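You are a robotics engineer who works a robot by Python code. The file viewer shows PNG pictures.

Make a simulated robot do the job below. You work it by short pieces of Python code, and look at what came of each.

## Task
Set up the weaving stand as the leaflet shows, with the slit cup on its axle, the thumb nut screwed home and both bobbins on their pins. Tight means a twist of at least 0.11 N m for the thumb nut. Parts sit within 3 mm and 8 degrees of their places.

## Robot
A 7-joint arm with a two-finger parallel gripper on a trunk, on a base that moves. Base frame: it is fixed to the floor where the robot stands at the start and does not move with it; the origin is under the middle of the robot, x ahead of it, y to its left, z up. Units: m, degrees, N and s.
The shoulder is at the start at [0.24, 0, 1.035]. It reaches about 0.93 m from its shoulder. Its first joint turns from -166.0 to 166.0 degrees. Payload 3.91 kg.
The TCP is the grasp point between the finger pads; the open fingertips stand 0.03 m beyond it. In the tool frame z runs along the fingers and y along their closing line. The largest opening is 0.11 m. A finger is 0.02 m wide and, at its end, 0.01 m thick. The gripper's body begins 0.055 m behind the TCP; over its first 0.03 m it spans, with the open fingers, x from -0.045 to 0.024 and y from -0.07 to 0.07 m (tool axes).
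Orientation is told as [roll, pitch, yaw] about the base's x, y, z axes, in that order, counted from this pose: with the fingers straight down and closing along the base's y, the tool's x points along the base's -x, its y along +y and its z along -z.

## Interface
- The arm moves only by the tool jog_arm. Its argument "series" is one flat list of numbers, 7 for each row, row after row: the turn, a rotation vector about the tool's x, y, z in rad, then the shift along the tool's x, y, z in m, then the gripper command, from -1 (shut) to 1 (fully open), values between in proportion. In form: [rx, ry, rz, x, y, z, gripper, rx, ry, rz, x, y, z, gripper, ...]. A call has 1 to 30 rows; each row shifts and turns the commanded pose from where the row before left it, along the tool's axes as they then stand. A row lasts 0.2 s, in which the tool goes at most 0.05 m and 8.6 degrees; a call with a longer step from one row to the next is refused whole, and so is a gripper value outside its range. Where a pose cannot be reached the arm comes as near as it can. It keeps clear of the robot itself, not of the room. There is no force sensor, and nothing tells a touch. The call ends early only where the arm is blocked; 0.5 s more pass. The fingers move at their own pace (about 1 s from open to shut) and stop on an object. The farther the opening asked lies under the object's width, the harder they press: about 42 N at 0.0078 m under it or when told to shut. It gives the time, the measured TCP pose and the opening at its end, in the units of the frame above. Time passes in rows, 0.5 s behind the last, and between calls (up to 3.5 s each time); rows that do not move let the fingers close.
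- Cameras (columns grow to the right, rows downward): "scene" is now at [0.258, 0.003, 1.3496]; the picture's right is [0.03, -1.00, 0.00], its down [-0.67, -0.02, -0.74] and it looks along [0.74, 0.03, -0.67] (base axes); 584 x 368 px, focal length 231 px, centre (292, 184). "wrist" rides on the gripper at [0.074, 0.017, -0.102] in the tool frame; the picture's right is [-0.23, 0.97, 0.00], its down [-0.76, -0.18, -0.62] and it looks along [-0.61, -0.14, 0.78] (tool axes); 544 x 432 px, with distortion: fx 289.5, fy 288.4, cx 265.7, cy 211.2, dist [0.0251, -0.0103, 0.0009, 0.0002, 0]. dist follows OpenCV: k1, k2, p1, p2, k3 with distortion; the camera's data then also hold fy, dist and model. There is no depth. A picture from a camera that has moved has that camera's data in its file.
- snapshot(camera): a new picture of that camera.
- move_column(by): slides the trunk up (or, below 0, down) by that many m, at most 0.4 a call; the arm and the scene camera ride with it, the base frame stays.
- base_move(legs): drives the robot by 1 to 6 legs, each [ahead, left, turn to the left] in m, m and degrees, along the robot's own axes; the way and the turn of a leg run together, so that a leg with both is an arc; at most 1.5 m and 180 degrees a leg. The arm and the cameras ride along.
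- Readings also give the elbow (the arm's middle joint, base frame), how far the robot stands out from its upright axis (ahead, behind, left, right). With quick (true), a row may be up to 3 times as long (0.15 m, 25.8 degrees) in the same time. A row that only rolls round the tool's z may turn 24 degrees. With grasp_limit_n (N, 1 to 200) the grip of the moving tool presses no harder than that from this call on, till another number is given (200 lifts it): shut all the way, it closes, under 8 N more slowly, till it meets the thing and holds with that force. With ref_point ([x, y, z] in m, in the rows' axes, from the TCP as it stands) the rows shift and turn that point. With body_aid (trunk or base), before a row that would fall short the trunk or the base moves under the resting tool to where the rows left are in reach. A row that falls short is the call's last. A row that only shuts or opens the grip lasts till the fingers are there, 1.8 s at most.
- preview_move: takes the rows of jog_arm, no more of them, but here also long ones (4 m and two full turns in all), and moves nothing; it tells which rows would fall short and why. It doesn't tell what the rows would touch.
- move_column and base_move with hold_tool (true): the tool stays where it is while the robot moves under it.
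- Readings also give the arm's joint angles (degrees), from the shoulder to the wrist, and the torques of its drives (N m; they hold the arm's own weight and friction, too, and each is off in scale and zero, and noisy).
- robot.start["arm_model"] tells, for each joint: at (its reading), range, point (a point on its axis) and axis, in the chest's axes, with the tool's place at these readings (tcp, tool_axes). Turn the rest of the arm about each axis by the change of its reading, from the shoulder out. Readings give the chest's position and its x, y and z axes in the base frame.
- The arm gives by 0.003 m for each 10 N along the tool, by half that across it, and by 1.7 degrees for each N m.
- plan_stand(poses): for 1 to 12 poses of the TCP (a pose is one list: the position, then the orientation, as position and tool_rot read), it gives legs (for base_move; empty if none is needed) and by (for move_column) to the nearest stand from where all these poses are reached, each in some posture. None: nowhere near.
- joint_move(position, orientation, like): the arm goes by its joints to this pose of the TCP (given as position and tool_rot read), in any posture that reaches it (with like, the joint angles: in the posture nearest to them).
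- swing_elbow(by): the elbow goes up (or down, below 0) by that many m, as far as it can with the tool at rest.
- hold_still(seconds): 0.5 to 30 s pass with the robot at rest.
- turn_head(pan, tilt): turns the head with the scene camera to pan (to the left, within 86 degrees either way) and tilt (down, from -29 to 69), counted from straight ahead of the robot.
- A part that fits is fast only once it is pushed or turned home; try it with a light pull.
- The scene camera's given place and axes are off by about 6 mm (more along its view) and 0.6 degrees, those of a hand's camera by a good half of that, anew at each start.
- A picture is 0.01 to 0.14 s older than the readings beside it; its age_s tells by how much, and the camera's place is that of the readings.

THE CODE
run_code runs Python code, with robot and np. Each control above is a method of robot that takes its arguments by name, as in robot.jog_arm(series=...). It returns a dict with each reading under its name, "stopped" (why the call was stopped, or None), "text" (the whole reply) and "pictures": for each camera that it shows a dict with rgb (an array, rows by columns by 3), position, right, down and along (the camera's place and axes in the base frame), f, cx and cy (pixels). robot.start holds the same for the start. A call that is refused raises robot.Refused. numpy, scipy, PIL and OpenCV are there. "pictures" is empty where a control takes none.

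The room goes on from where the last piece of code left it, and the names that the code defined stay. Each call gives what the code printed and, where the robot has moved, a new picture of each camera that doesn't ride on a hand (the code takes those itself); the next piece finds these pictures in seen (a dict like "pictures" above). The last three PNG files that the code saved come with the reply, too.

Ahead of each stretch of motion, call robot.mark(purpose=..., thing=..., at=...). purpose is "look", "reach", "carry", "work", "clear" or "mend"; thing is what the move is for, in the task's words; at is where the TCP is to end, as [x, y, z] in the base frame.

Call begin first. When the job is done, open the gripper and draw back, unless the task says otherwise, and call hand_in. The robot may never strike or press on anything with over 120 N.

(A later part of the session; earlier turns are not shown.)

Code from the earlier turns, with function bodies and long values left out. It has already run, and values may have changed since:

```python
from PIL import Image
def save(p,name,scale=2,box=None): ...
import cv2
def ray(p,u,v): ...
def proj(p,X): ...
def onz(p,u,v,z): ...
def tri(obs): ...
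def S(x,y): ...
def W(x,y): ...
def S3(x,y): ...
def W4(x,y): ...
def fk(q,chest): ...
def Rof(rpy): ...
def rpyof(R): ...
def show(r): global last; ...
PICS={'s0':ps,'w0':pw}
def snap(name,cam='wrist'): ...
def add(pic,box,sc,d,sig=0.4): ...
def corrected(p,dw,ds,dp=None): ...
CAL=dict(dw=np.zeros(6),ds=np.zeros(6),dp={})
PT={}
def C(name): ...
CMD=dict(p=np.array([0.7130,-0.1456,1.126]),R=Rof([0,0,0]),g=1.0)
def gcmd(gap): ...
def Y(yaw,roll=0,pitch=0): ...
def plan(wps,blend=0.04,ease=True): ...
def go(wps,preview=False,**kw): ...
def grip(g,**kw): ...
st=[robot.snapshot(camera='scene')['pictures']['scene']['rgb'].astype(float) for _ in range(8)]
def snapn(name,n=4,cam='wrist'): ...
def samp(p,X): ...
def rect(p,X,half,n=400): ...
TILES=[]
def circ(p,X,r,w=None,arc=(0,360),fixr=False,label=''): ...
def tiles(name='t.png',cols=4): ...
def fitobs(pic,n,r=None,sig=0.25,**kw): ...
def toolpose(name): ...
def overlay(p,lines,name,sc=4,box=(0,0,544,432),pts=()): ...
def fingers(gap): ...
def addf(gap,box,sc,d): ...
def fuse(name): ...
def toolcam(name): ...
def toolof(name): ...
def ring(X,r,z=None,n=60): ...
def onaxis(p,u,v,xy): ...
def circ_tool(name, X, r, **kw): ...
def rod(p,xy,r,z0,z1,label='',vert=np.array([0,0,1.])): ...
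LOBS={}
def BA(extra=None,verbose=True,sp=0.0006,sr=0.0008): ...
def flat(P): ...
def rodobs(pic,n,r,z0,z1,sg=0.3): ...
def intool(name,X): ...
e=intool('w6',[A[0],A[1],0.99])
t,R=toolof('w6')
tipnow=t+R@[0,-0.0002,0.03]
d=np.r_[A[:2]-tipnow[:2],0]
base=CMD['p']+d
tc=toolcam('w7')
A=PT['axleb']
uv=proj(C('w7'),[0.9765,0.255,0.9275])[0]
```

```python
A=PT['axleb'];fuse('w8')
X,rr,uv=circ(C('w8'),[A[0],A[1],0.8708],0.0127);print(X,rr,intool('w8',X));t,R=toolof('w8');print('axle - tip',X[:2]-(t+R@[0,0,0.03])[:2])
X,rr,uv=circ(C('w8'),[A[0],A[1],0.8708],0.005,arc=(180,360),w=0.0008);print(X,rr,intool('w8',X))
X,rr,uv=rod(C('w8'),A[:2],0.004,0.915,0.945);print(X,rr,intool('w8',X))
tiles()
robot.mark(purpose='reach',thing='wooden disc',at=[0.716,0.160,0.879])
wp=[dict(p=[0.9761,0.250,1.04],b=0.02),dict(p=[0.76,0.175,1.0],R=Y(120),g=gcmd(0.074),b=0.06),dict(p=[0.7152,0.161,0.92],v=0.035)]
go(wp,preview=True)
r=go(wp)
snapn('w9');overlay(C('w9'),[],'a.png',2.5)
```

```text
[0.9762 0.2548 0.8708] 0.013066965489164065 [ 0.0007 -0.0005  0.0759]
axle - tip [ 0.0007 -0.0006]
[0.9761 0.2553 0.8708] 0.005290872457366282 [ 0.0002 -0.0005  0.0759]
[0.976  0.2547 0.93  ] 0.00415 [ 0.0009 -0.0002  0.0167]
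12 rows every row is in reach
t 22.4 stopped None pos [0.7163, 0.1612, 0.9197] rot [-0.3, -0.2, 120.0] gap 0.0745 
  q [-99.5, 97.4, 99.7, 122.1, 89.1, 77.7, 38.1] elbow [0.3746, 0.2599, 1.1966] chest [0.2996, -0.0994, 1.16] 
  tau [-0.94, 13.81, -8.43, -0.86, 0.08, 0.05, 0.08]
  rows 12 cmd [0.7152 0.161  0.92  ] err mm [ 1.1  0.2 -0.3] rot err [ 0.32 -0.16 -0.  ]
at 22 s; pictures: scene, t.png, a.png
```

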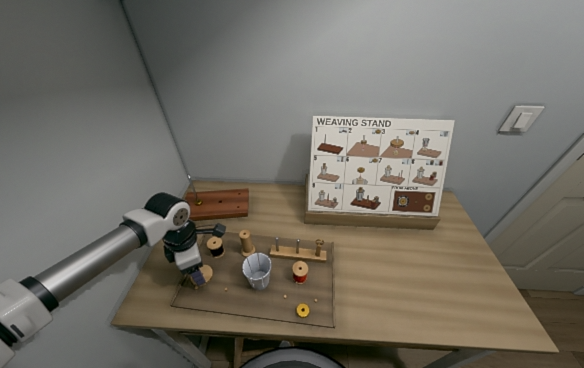

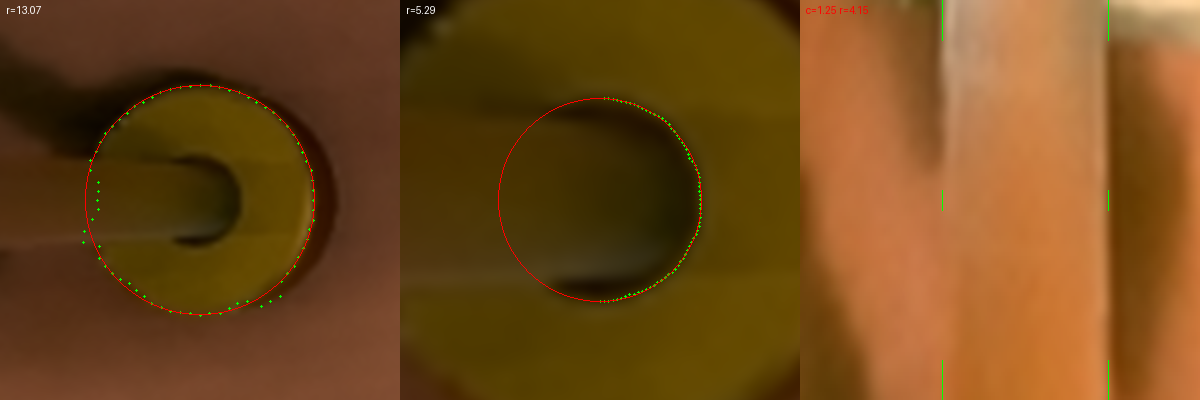

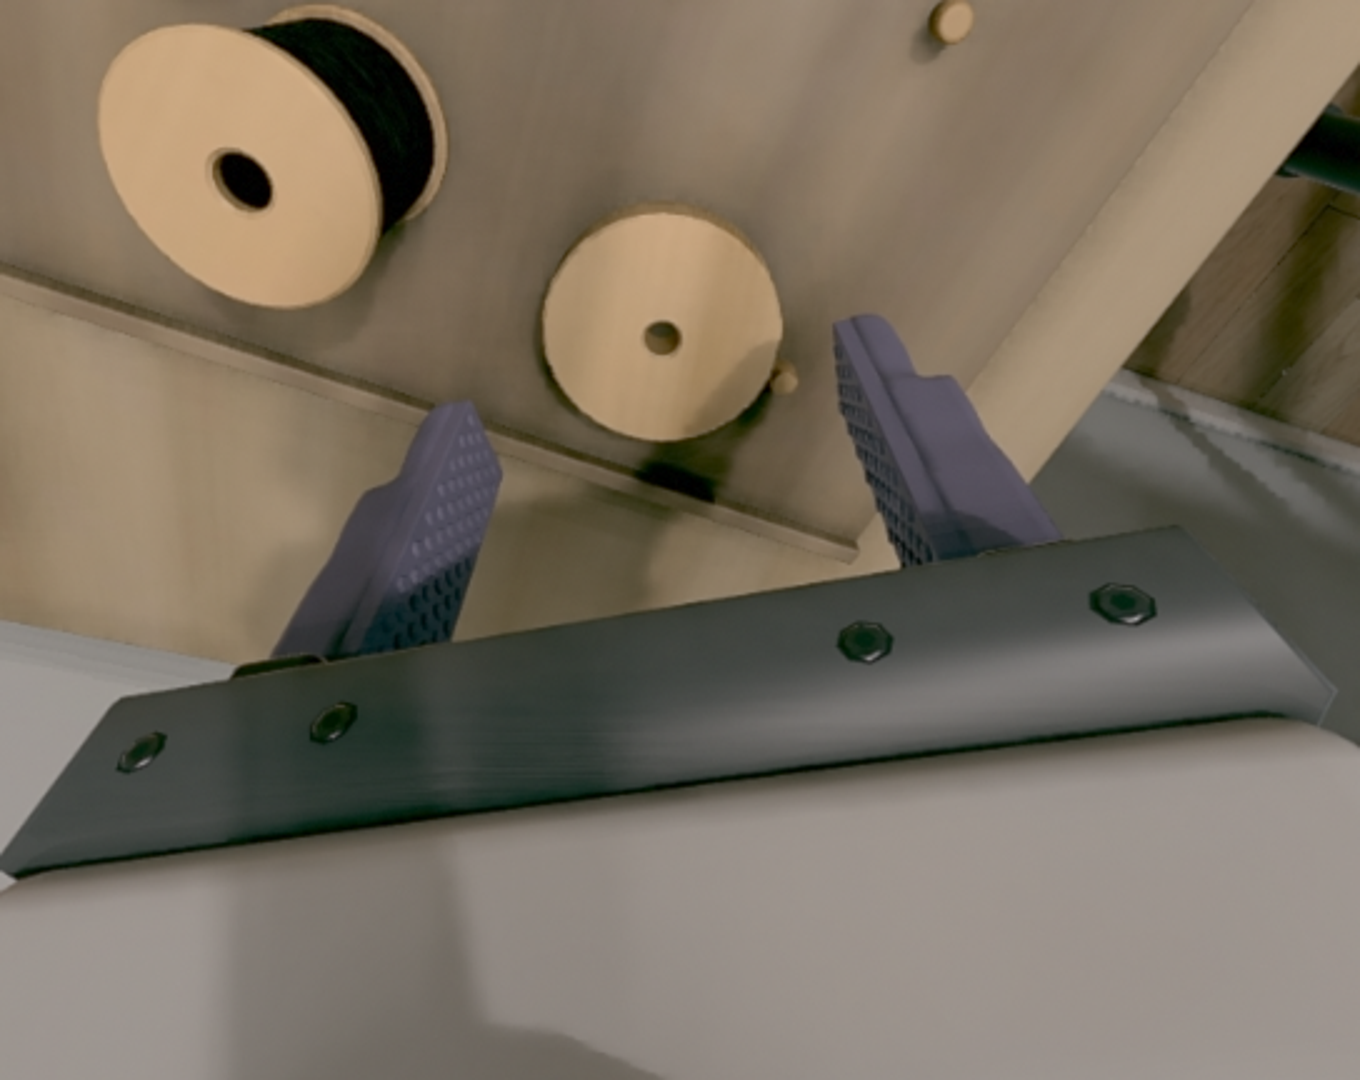

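```python
fuse('w9')
for n,rr in [('disc',0.0045),('black',0.0053),('peg4',0.0035)]: fitobs('w9',n,r=rr)
add('w9',(0,0),2.5,dict(peg3=(786,379)),0.6)
print(circ(C('w9'),PT['disc'],0.029)[:2],circ(C('w9'),PT['black'],0.021)[:2])
BA(extra=flat,verbose=['disc','black','peg3','peg4']);tiles()
t,R=toolof('w9');print(t,'disc',intool('w9',PT['disc']),'peg',intool('w9',PT['peg3']),'black',intool('w9',PT['black']))
D=PT['disc'];L=[]
for s in (1,-1):
    L.append([np.r_[(D+R@[x,s*y,0])[:2],0.849] for x,y in [(.01,.037),(.01,.047),(-.01,.047),(-.01,.037),(.01,.037)]])
    L.append([np.r_[(D+R@[x,s*y,0])[:2],0.849] for x,y in [(.01,.029),(-.01,.029)]])
overlay(C('w9'),L,'a.png',6,(170,60,370,230))
```

```text
w9 disc [0.7155 0.16   0.8574] r 4.44 duv 
w9 black [0.7924 0.1376 0.8975] r 4.53 duv 
w9 peg4 [0.6799 0.084  0.8534] r 3.1 duv 
(array([0.7155, 0.1602, 0.8574]), np.float64(0.02885568553818314)) (array([0.792 , 0.1372, 0.8975]), np.float64(0.021172582973346888))
dw [ 0.0017  0.0034 -0.0015 -0.0002  0.0018 -0.0038] +- [0.0003 0.0007 0.0011 0.0018 0.0016 0.0014] cost 32.2
black [0.7929 0.1376 0.8968] [0.6 0.7 1.6]
peg4 [0.6797 0.0837 0.8525] [0.4 0.4 1.4]
peg3 [0.6808 0.1635 0.8522] [0.4 0.6 1.5]
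disc [0.7157 0.1597 0.8577] [0.4 0.5 1.4]
bad {('w4', 'peg4'): array([-1.9, -0.1])}
[0.716  0.161  0.9193] disc [0.001  0.0013 0.0616] peg [-0.0196  0.0297  0.067 ] black [ 0.0586 -0.0548  0.0227]
at 22 s; pictures: t.png, a.png
```

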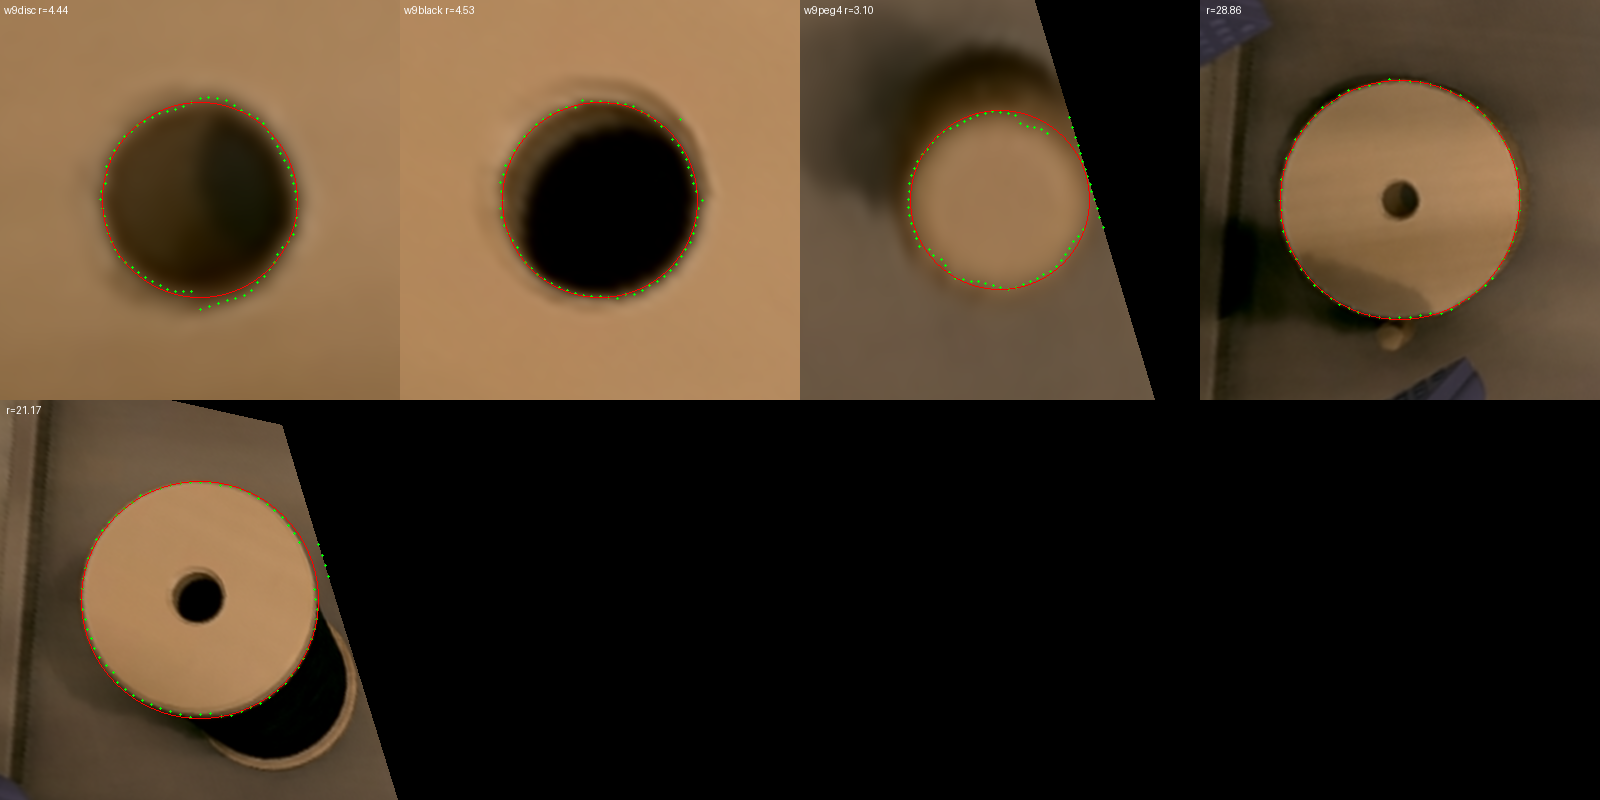

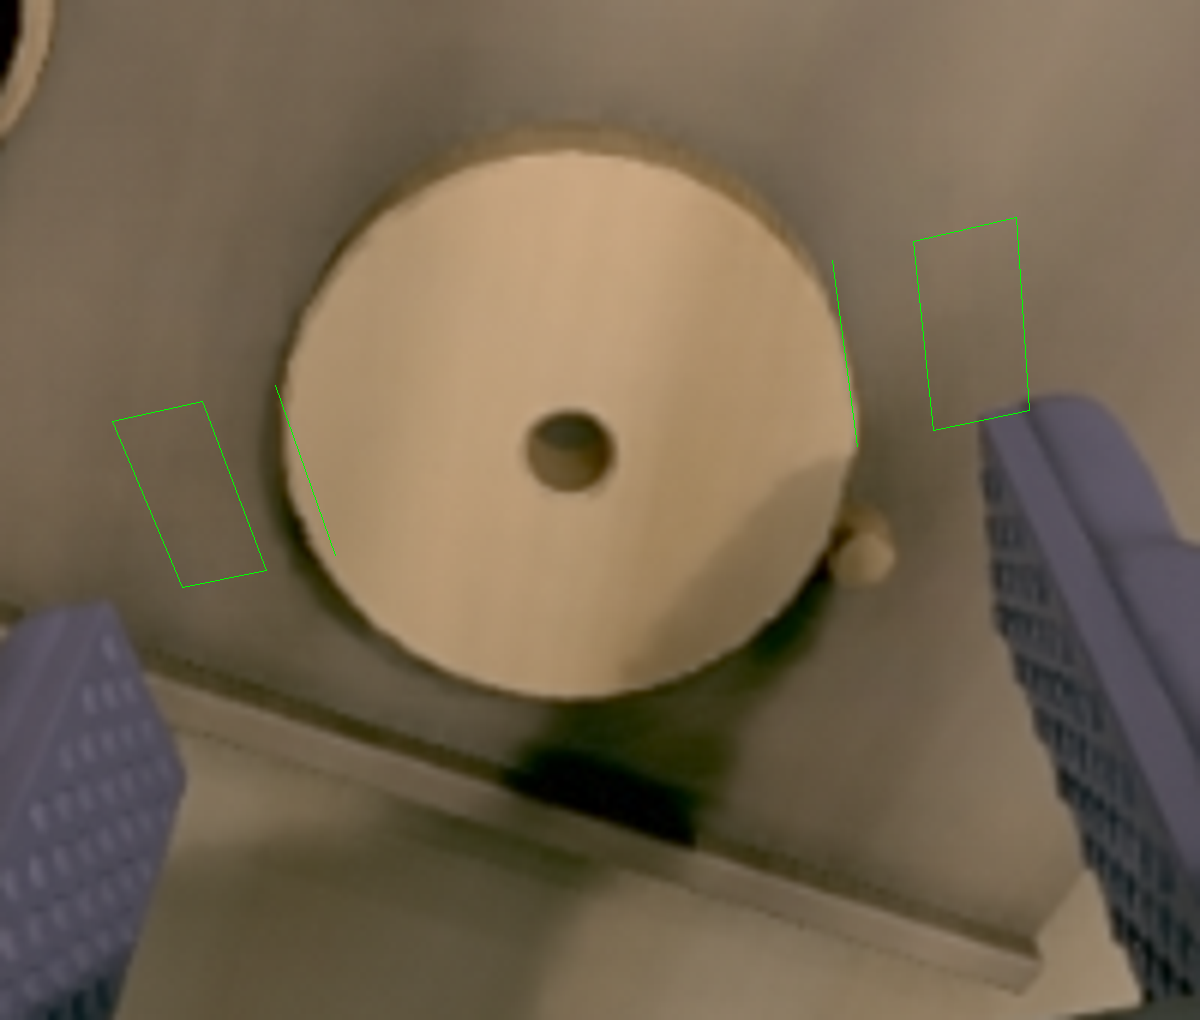

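```python
p=CMD['p']+R@[0.001,0.0012,0];p[2]=0.8797
r=go([dict(p=p,v=0.025)])
r=grip(-1,grasp_limit_n=20)
snapn('w10');print(toolof('w10'))
print(circ_tool('w10',[0,0,0.0215],0.0045));print(circ_tool('w10',[0,0,0.0215],0.029))
if 0.054<r['finger_gap']<0.060:
    robot.mark(purpose='carry',thing='wooden disc',at=[0.9765,0.2556,0.948])
    r=go([dict(p=[p[0],p[1],0.97],b=0.05),dict(p=[0.90,0.228,1.055],R=Y(105),b=0.05),dict(p=[0.9765,0.2556,1.042],v=0.03)])
    snapn('w11');overlay(C('w11'),[],'a.png',5,(150,20,380,240))
    fuse('w11');print(toolof('w11'))
    print(circ_tool('w11',[0,0,0.0215],0.0045));print(circ_tool('w11',[0,0,0.0215],0.029))
    X,rr,uv=circ(C('w11'),[A[0],A[1],0.8708],0.013,arc=(150,390));print(X,rr,intool('w11',X))
tiles()
```

```text
t 23.4 stopped None pos [0.7154, 0.1589, 0.8794] rot [-0.3, -0.1, 120.0] gap 0.0745 
  q [-98.4, 94.6, 104.7, 121.3, 93.9, 74.9, 37.2] elbow [0.3806, 0.2611, 1.1795] chest [0.2995, -0.0994, 1.16] 
  tau [-1.05, 13.27, -7.94, -0.36, 0.21, -0.1, 0.08]
  rows 3 cmd [0.7147 0.1595 0.8797] err mm [ 0.7 -0.6 -0.3] rot err [ 0.24 -0.21 -0.  ]
t 25.0 stopped None pos [0.7153, 0.1589, 0.8793] rot [-0.3, -0.1, 120.0] gap 0.0572 
  q [-98.4, 94.6, 104.7, 121.3, 93.9, 74.9, 37.2] elbow [0.3806, 0.2611, 1.1795] chest [0.2996, -0.0994, 1.16] 
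  tau [-1.02, 13.46, -8.25, -0.3, 0.11, -0.02, 0.09]
  err mm [ 0.6 -0.6 -0.4]
(array([0.7151, 0.159 , 0.879 ]), array([[ 0.5004, -0.8658,  0.0036],
       [-0.8658, -0.5004,  0.0041],
       [-0.0018, -0.0051, -1.    ]]))
(array([-0.0002, -0.0003,  0.0215]), np.float64(0.004384822838928538), array([261.6359, 170.9022]))
(array([-0.0003, -0.0002,  0.0215]), np.float64(0.02893241450356782), array([261.7239, 171.1061]))
t 27.7 stopped None pos [0.9767, 0.2538, 1.0414] rot [0.1, -0.4, 104.9] gap 0.057 
  q [-56.4, 100.0, 94.2, 49.7, 79.9, 93.5, 82.0] elbow [0.6244, 0.1782, 1.2244] chest [0.2996, -0.0994, 1.1601] 
  tau [-1.32, 22.81, -6.57, -1.88, 0.22, -0.08, 0.12]
  rows 11 cmd [0.9765 0.2556 1.042 ] err mm [ 0.2 -1.8 -0.6] rot err [ 0.36  0.2  -0.1 ]
(array([0.9768, 0.2541, 1.0415]), array([[ 0.257 , -0.9664, -0.0017],
       [-0.9664, -0.257 ,  0.0032],
       [-0.0036,  0.0008, -1.    ]]))
(array([ 0.    , -0.0002,  0.0215]), np.float64(0.00455561786938419), array([261.734 , 170.5525]))
(array([0.0007, 0.0005, 0.0215]), np.float64(0.029493365236263707), array([262.6025, 169.0955]))
[0.9768 0.2543 0.8708] 0.012640731812301475 [ 0.0004 -0.0002  0.1707]
at 28 s; pictures: scene, a.png, t.png
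```

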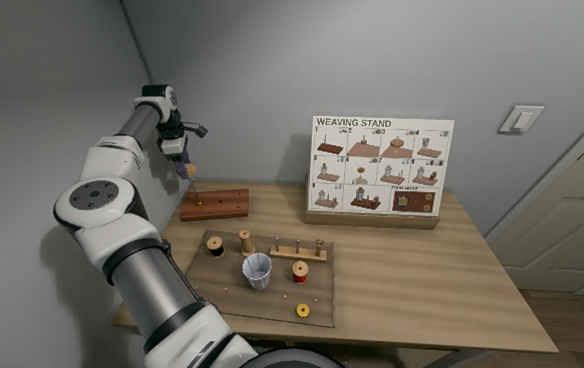

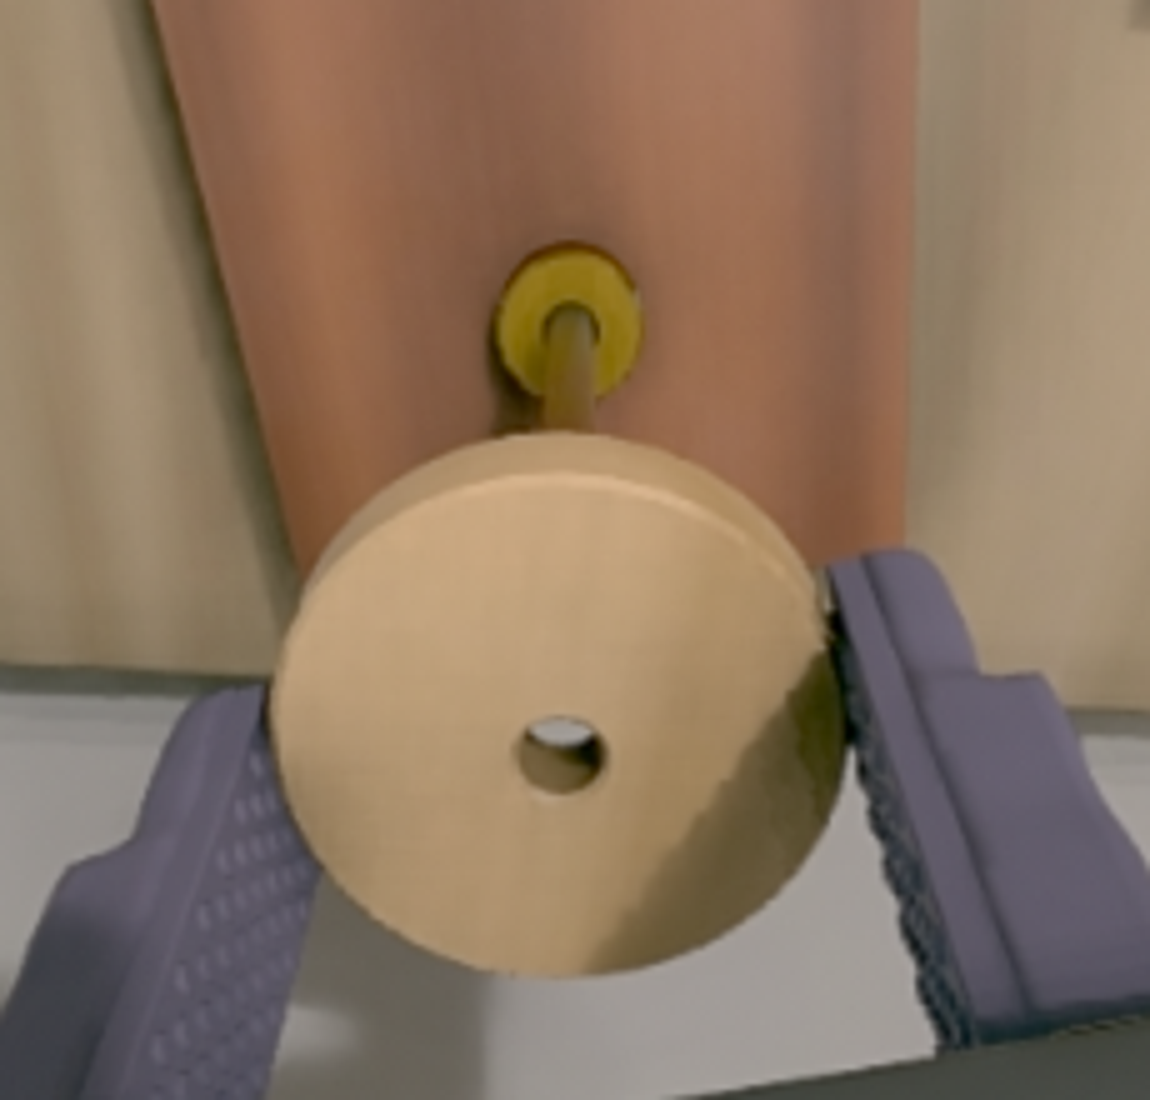

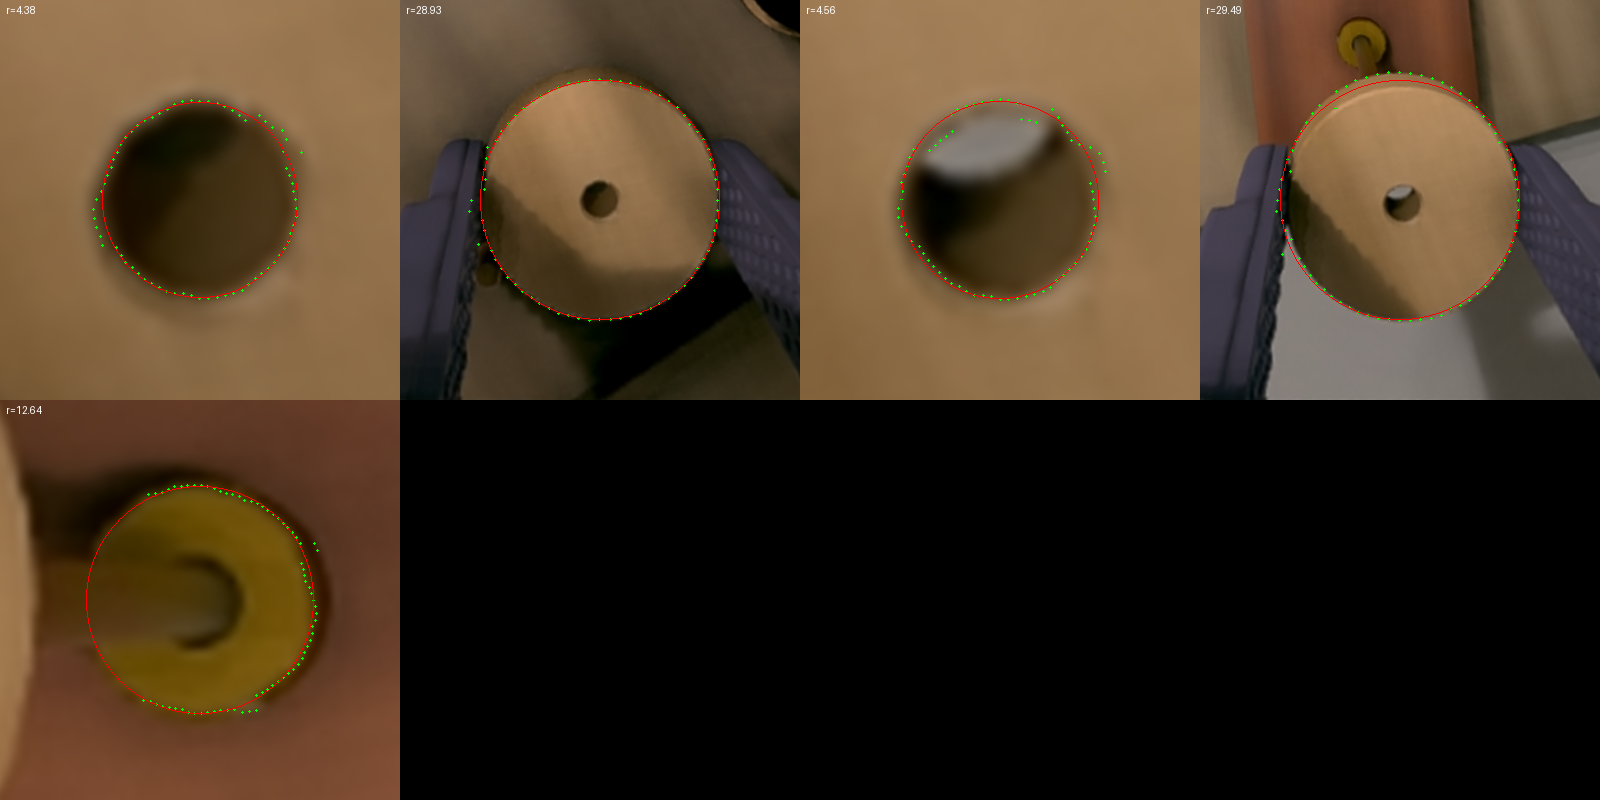

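```python
r=go([dict(p=[0.9765,0.2556,1.030],v=0.012,b=0),dict(p=[0.9765,0.2556,1.009],v=0.006)])
snapn('w12');overlay(C('w12'),[],'a.png',5,(150,20,380,240))
```

```text
t 29.6 stopped None pos [0.9761, 0.2538, 1.0096] rot [0.3, -0.3, 104.9] gap 0.057 
  q [-56.9, 97.6, 95.3, 50.9, 80.9, 91.1, 81.4] elbow [0.6249, 0.1794, 1.2062] chest [0.2993, -0.0996, 1.1602] 
  tau [-1.73, 21.34, -6.37, -2.44, 0.81, -0.85, 0.07]
  rows 7 cmd [0.9765 0.2556 1.009 ] err mm [-0.4 -1.8  0.6] rot err [ 0.21  0.37 -0.1 ]
at 30 s; pictures: scene, a.png
```

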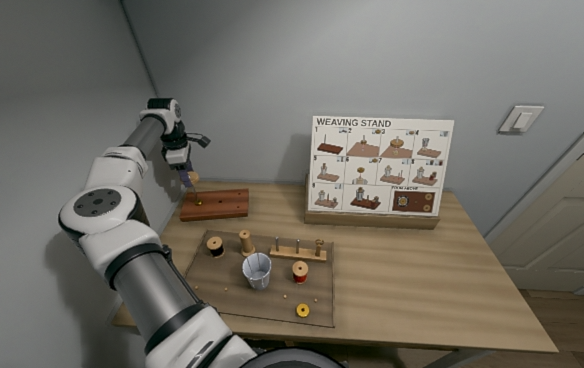

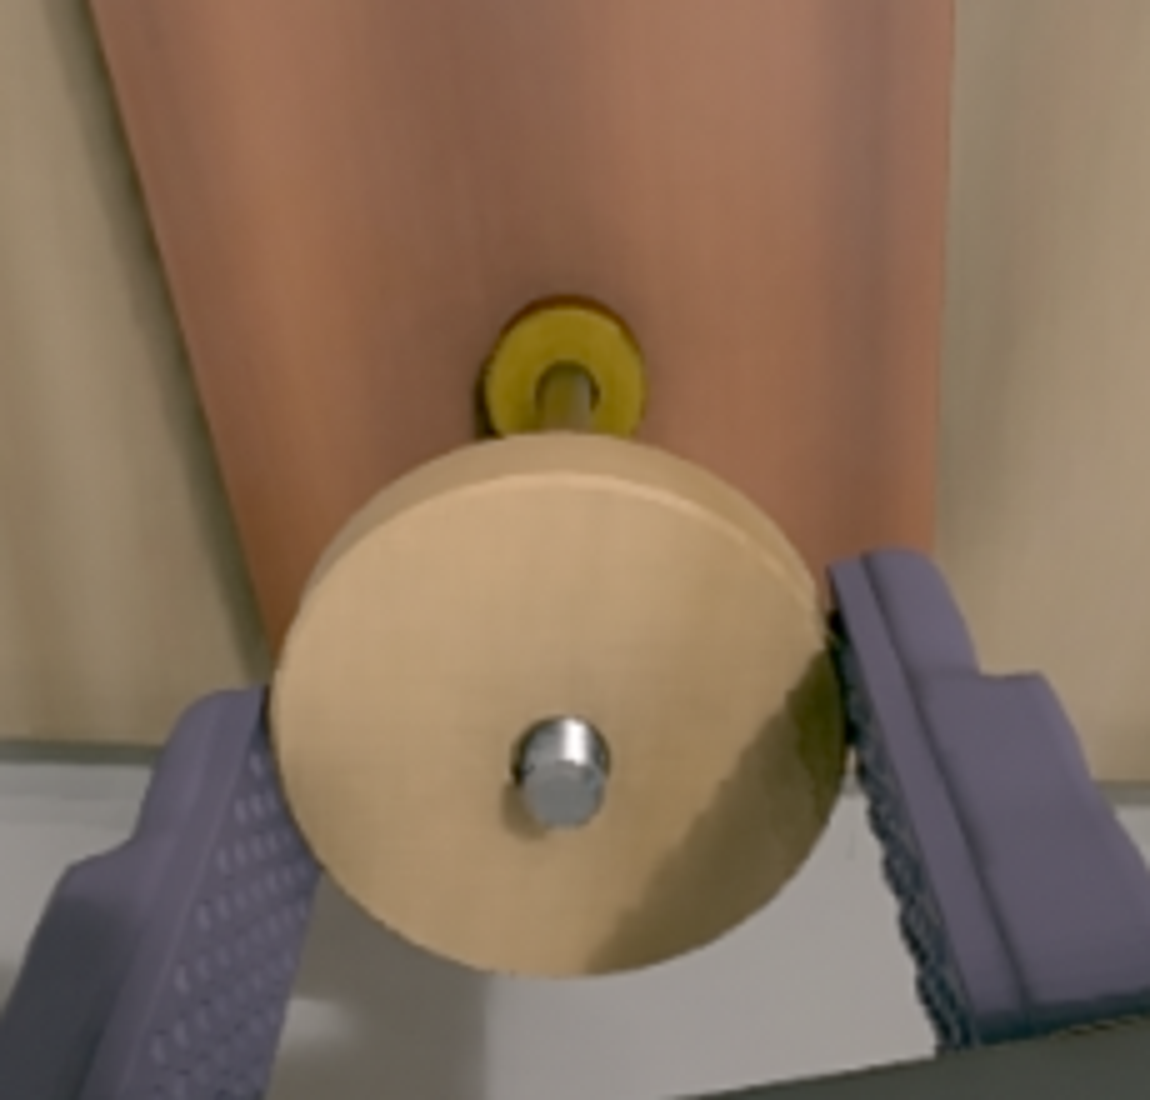

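```python
r=go([dict(p=[0.9759,0.2552,0.948],v=0.02)])
robot.mark(purpose='clear',thing='wooden disc',at=[0.976,0.25,1.04])
r=grip(gcmd(0.076))
snapn('w13');overlay(C('w13'),[],'a.png',5,(150,20,380,240));fuse('w13');print(toolof('w13'))
X,rr,uv=circ(C('w13'),[A[0],A[1],0.8808],0.029);print(X,rr,intool('w13',X))
X,rr,uv=rod(C('w13'),A[:2],0.004,0.915,0.945);print(X,rr,intool('w13',X))
tiles()
snapn('s13',16,'scene')
save(np.clip(PICS['s13']['rgb'],0,255),'c.png',12,(345,180,445,220))
```

```text
t 31.1 stopped None pos [0.9769, 0.2542, 0.9485] rot [0.1, -0.3, 104.9] gap 0.057 
  q [-57.4, 93.0, 97.5, 52.5, 83.3, 86.0, 80.4] elbow [0.623, 0.1844, 1.1764] chest [0.2996, -0.0993, 1.1601] 
  tau [-1.01, 22.49, -7.0, -1.62, 0.12, -0.03, 0.11]
  rows 5 cmd [0.9759 0.2552 0.948 ] err mm [ 1.  -1.   0.5] rot err [ 0.26  0.17 -0.1 ]
t 31.6 stopped None pos [0.9769, 0.2542, 0.9485] rot [0.1, -0.3, 104.9] gap 0.0763 
  q [-57.4, 93.0, 97.5, 52.5, 83.3, 86.0, 80.4] elbow [0.623, 0.1844, 1.1764] chest [0.2996, -0.0994, 1.1601] 
  tau [-1.02, 22.05, -7.05, -1.47, 0.13, 0.04, 0.08]
  err mm [ 1.  -1.   0.5]
(array([0.9774, 0.2536, 0.9477]), array([[ 0.258 , -0.9661, -0.0021],
       [-0.9661, -0.258 ,  0.0041],
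       [-0.0045,  0.001 , -1.    ]]))
[0.9769 0.2559 0.8808] 0.02974849470995003 [-0.002  -0.0002  0.0669]
[0.9772 0.2547 0.93  ] 0.0041 [-0.001  -0.0001  0.0177]
at 32 s; pictures: scene, a.png, t.png, c.png
```

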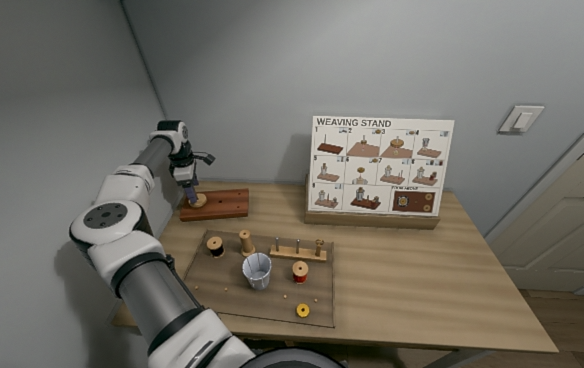

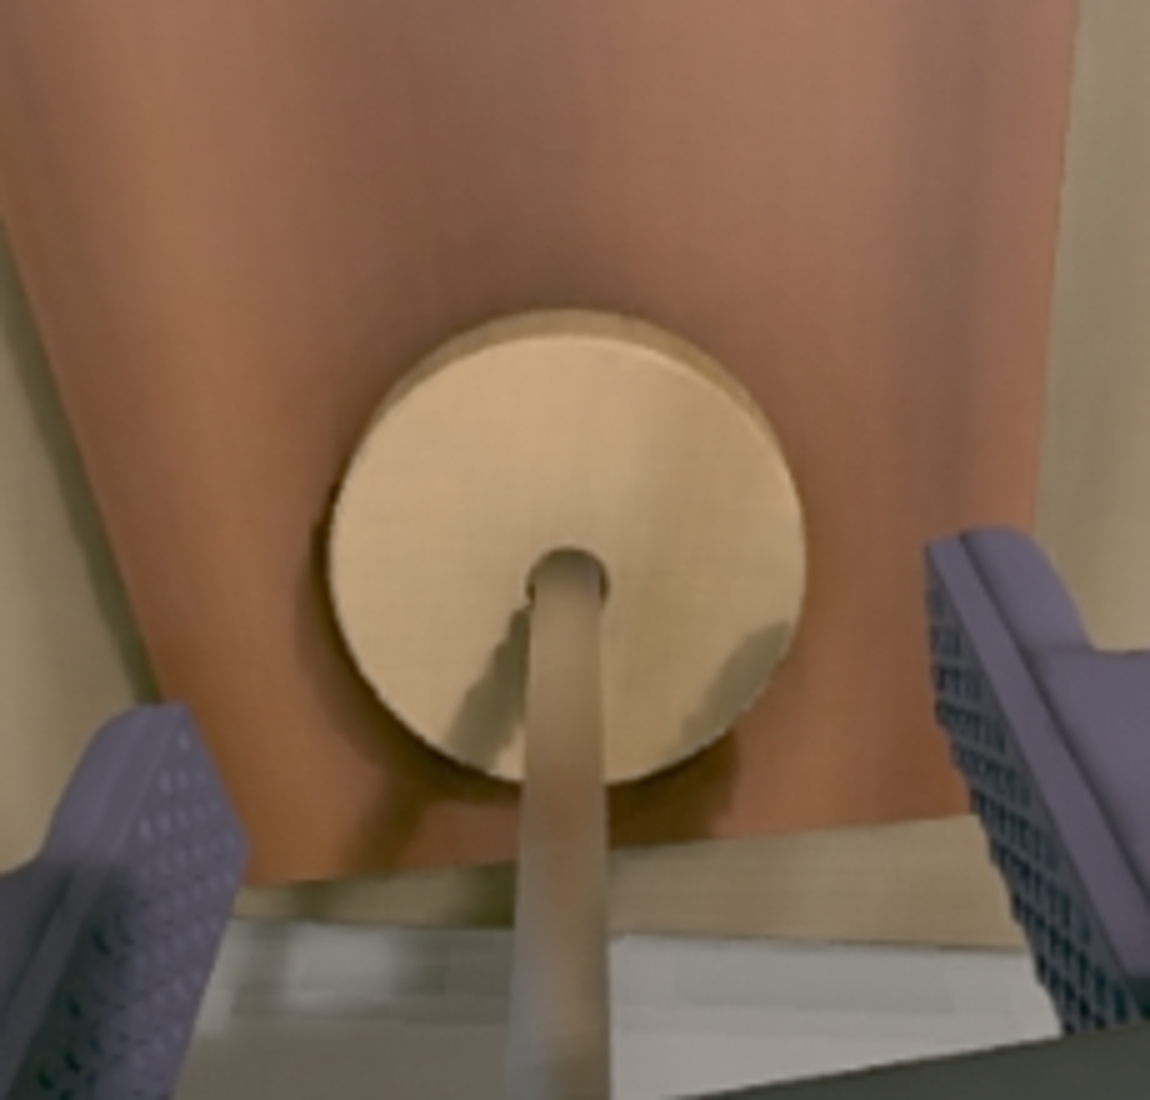

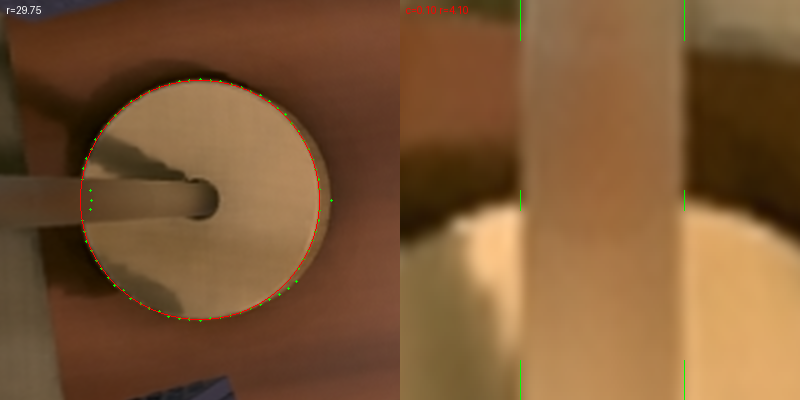

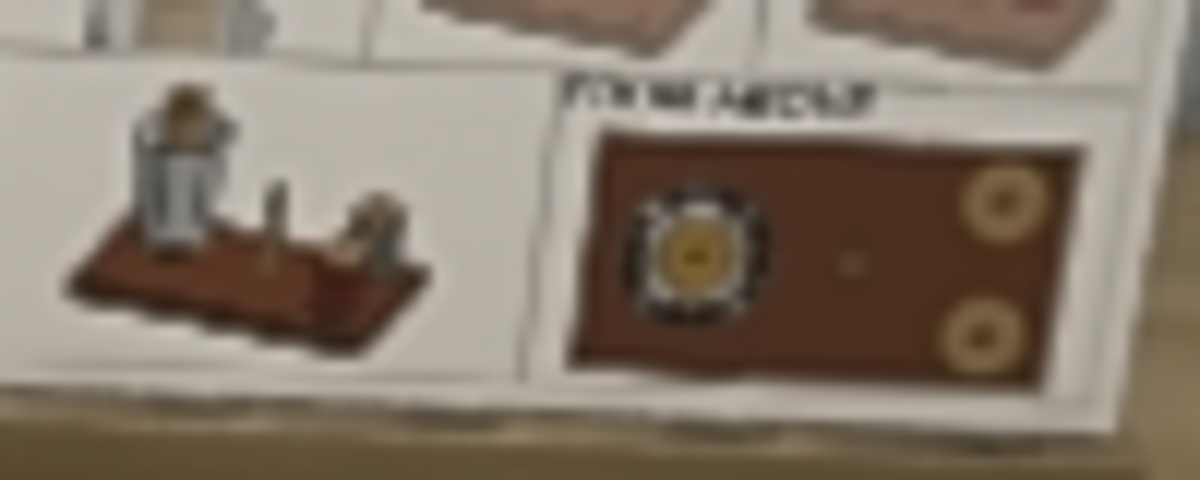

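```python
PICS['s2']['rgb']=np.mean(st,0)
# leaflet corners in s2 (from the 8x crop at 295,65)
c2=np.array([(168,56),(1463,89),(1297,986),(124,936)],float);c2=np.array([295,65])+(c2+.5)/8-.5
Wd,Hd=1600,1200;dst=np.array([(0,0),(Wd,0),(Wd,Hd),(0,Hd)],np.float32)
H2=cv2.getPerspectiveTransform(c2.astype(np.float32),dst)
def warp(img,H): return cv2.warpPerspective(np.asarray(img,np.float32),H,(Wd,Hd),flags=cv2.INTER_CUBIC)
ref=warp(PICS['s2']['rgb'],H2);outs=[ref]
init={'s13':[(312,115),(454,120),(437,215),(306,210)],'s0':None}
c0=np.array([(1210,80),(1068,860)],float)
H13=cv2.getPerspectiveTransform(np.array(init['s13'],np.float32),dst)
def align(img,H,mask=None):
    w=warp(img,H);M=np.eye(3,dtype=np.float32)
    a=cv2.resize(ref.mean(2),(400,300),interpolation=cv2.INTER_AREA);b=cv2.resize(w.mean(2),(400,300),interpolation=cv2.INTER_AREA)
    cc,M=cv2.findTransformECC(a,b,M,cv2.MOTION_HOMOGRAPHY,(3,200,1e-6),mask,5)
    Sx=np.diag([4,4,1.]);print(cc);return np.linalg.inv(Sx@M@np.linalg.inv(Sx))@H
H13=align(PICS['s13']['rgb'],H13);w13=warp(PICS['s13']['rgb'],H13)
# s0: predict through the leaflet's 3D corners
C3=[tri([(C('s2'),*c2[i]),(C('s13'),*cv2.perspectiveTransform(dst[None],np.linalg.inv(H13))[0,i])])[0] for i in range(4)];print(np.array(C3))
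H0=cv2.getPerspectiveTransform(proj(C('s0'),np.array(C3)).astype(np.float32),dst)
mk=np.zeros((300,400),np.uint8);mk[:,170:]=1
H0=align(PICS['s0']['rgb'],H0,mk);w0_=warp(PICS['s0']['rgb'],H0)
av=(ref*2+w13+w0_)/4
av=av+1.2*(av-cv2.GaussianBlur(av,(0,0),9))
row=np.concatenate([x[800:1200,400:1600] for x in (ref,w13,w0_,av)],0)
Image.fromarray(np.clip(row*1.2,0,255).astype(np.uint8)).save('c.png')
```

```text
0.9878694404343854
[[ 1.0751 -0.1395  1.1607]
 [ 1.0698 -0.561   1.1598]
 [ 0.9166 -0.5572  0.9022]
 [ 0.9249 -0.1371  0.9022]]
0.9899210721987405
at 32 s; pictures: c.png
```

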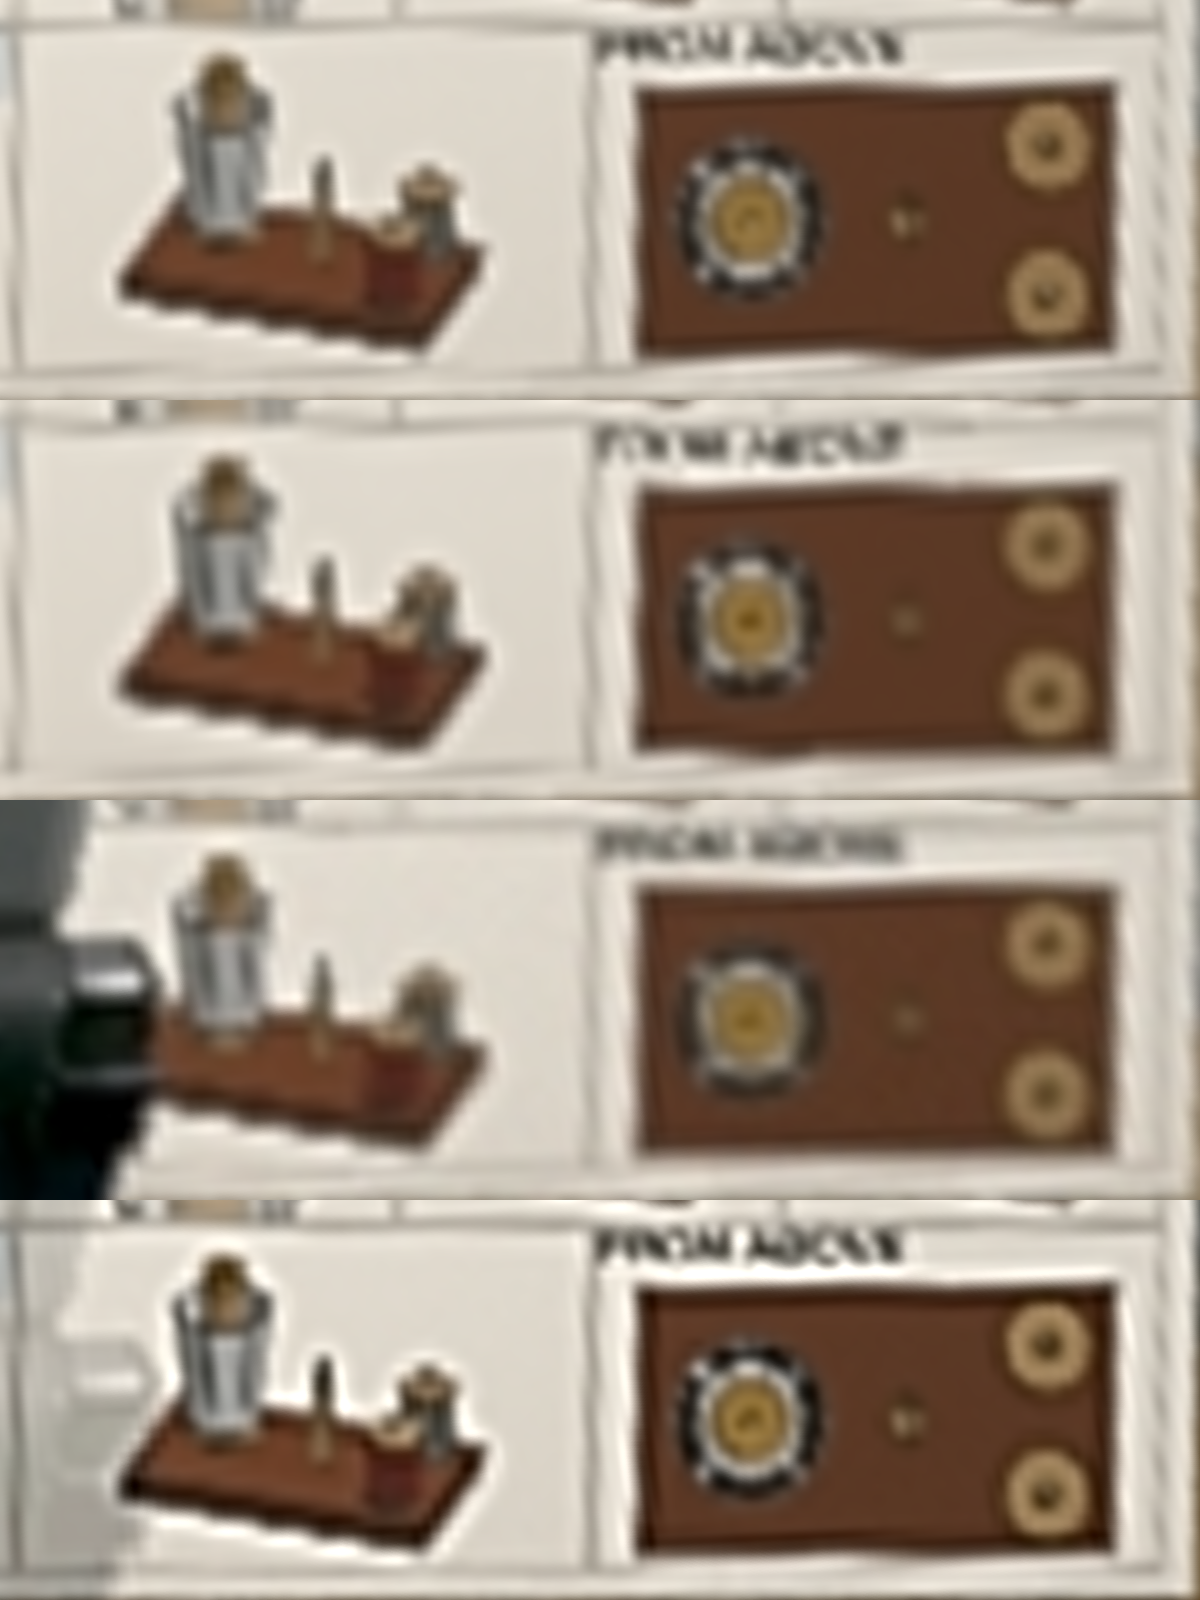

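```python
Pc=np.array([PT[n] for n in ['rimA','rimB','rimC']]);print(Pc)
print(circ(C('w0'),[0.710,-0.002,0.929],0.036,w=0.003)[:2],circ(C('w2'),[0.710,-0.002,0.929],0.036,w=0.003,arc=(40,170),fixr=True)[:2],circ(C('w1'),[0.710,-0.002,0.929],0.036,w=0.003,arc=(-120,110))[:2]);TILES.clear()
robot.mark(purpose='reach',thing='slit cup',at=[0.710,-0.002,0.947])
wp=[dict(p=[0.9759,0.250,1.04],b=0.02),dict(p=[0.76,0.04,1.04],R=Y(82),g=gcmd(0.092),b=0.05),dict(p=[0.7095,-0.001,0.985],R=Y(79),v=0.035)]
go(wp,preview=True)
r=go(wp)
snapn('w14');fuse('w14');overlay(C('w14'),[],'a.png',2.5)
```

```text
[[0.7293 0.0281 0.9278]
 [0.6986 0.0317 0.9287]
 [0.6761 0.0101 0.9284]]
(array([ 0.7087, -0.0029,  0.929 ]), np.float64(0.03612874159435195)) (array([ 0.7102, -0.0029,  0.929 ]), 0.036) (array([ 0.7102, -0.0027,  0.929 ]), np.float64(0.035243528621632346))
13 rows every row is in reach
t 34.8 stopped None pos [0.7091, -0.0017, 0.9851] rot [-0.2, -0.3, 78.7] gap 0.0922 
  q [-87.1, 101.8, 88.8, 137.6, 81.3, 82.2, 51.0] elbow [0.4528, 0.2476, 1.2316] chest [0.2996, -0.0994, 1.1601] 
  tau [-1.03, 10.69, -7.35, -1.9, 0.06, 0.06, 0.12]
  rows 13 cmd [ 0.7095 -0.001   0.985 ] err mm [-0.4 -0.7  0.1] rot err [ 0.26 -0.25 -0.3 ]
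at 35 s; pictures: scene, a.png
```

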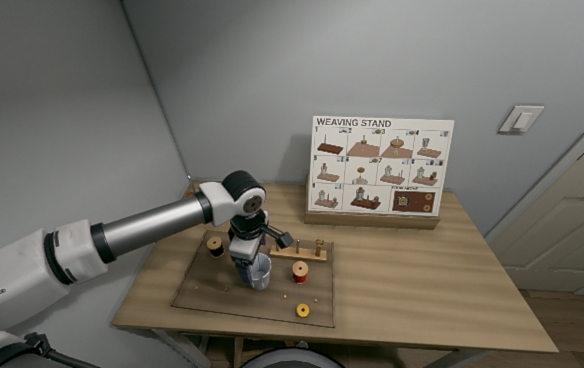

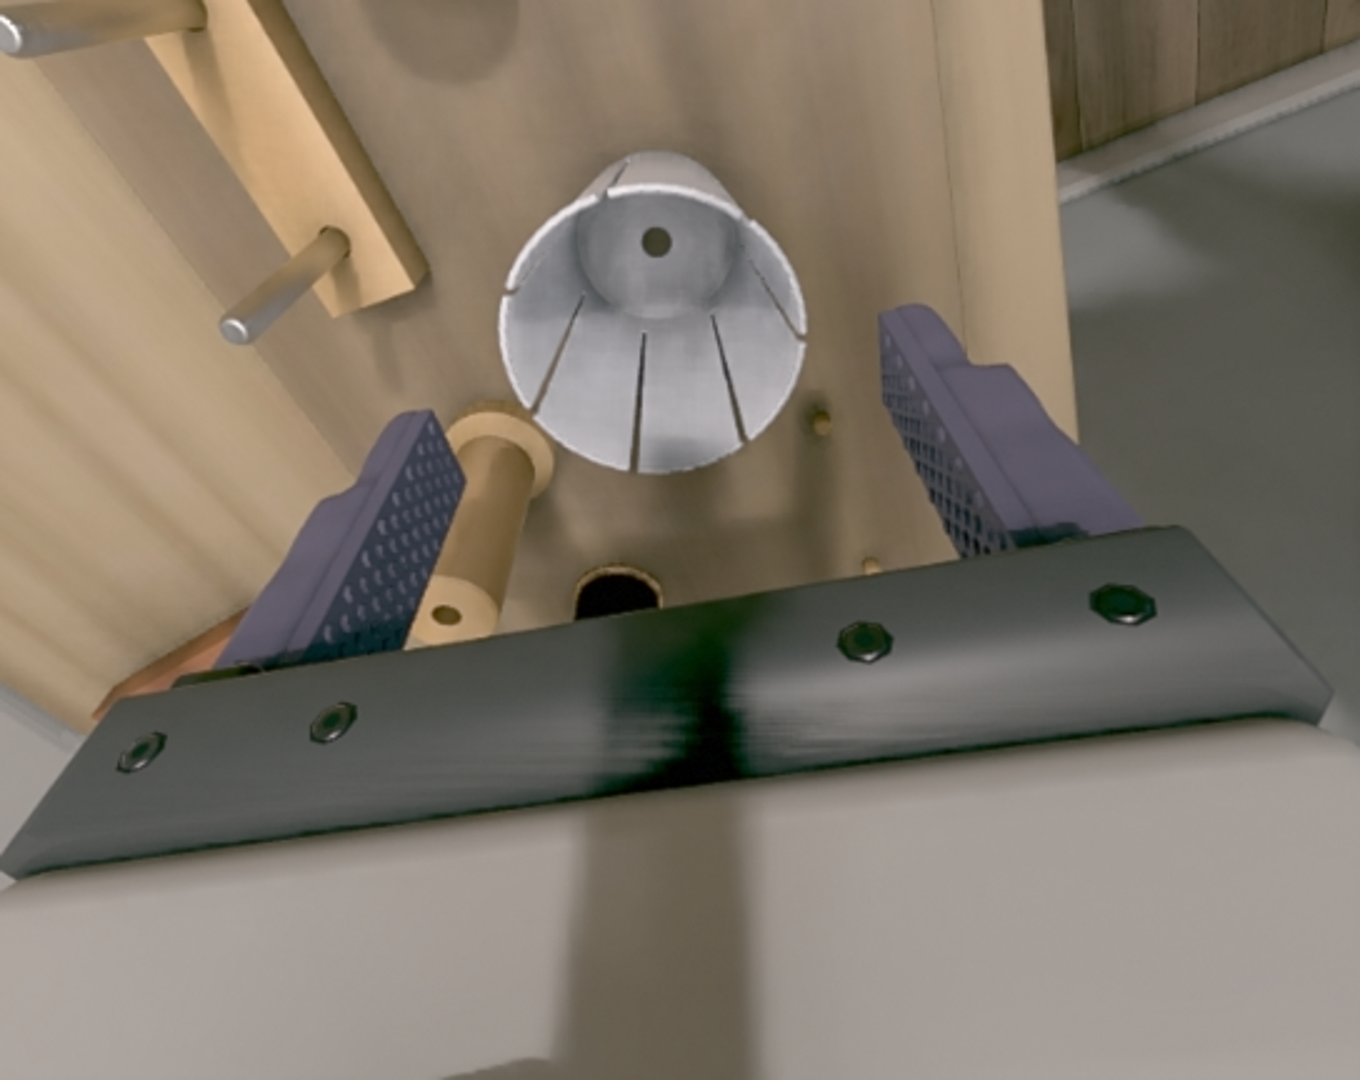

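```python
PT['cuph']=np.array([0.7098,-0.003,0.8495])
fitobs('w14','cuph',r=0.0045);fitobs('w1','cuph',r=0.0045);fitobs('w14','sleeve',r=0.0043)
add('w14',(0,0),2.5,dict(peg4=(822,424),rimA=(634,471),rimB=(745,443),rimC=(806,339),slitA=(643,333),slitB=(712,316),rackFL=(415,289)),0.6)
PT['pin1t']=np.array([0.796,-0.0467,0.927])
add('w14',(0,0),2.5,dict(pin1t=(234,330),pin2t=(8,38),pin1b=(332,244)),0.5)
BA(extra=flat,verbose=['cuph','sleeve','pin1t','pin2t','pin1b','rimA','rimB','rimC','axleb'])
X,rr,uv=circ(C('w14'),[0.710,-0.003,0.9285],0.0362,w=0.001);print(X,rr,intool('w14',X),intool('w14',PT['cuph']),toolof('w14'))
tiles()
```

```text
w14 cuph [ 0.7093 -0.0029  0.8495] r 4.79 duv 
w1 cuph [ 0.7097 -0.0027  0.8495] r 4.75 duv [0.17 0.38]
w14 sleeve [0.7975 0.0446 0.939 ] r 4.25 duv 
dw [ 0.0017  0.0032 -0.0016 -0.0019  0.002  -0.004 ] +- [0.0003 0.0007 0.0011 0.0017 0.0016 0.0013] cost 42.4
sleeve [0.7977 0.0446 0.9392] [0.5 0.5 1.4]
pin2t [ 0.7916 -0.1056  0.9282] [1.4 0.6 2.3]
pin1t [ 0.796  -0.0463  0.9285] [1.7 0.6 2.6]
pin1b [ 0.7959 -0.0457  0.8653] [1.1 0.6 2. ]
cuph [ 0.7089 -0.0043  0.8548] [1.2 2.2 7.5]
axleb [0.977  0.2547 0.863 ] [0.5 0.7 1.5]
rimA [0.7294 0.0283 0.927 ] [0.4 0.6 1.6]
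rimB [0.6985 0.0317 0.9282] [0.4 0.6 1.5]
rimC [0.6757 0.0101 0.9275] [0.5 0.4 1.4]
bad {('w4', 'peg4'): array([-1.9, -0.1])}
[ 0.7094 -0.0032  0.9285] 0.035872476291488424 [ 0.0017 -0.0008  0.0558] [ 0.0032 -0.0004  0.1295] (array([ 0.7087, -0.0015,  0.9843]), array([[-0.1928, -0.9812,  0.0033],
       [-0.9812,  0.1928,  0.0034],
       [-0.004 , -0.0026, -1.    ]]))
at 35 s; pictures: t.png
```

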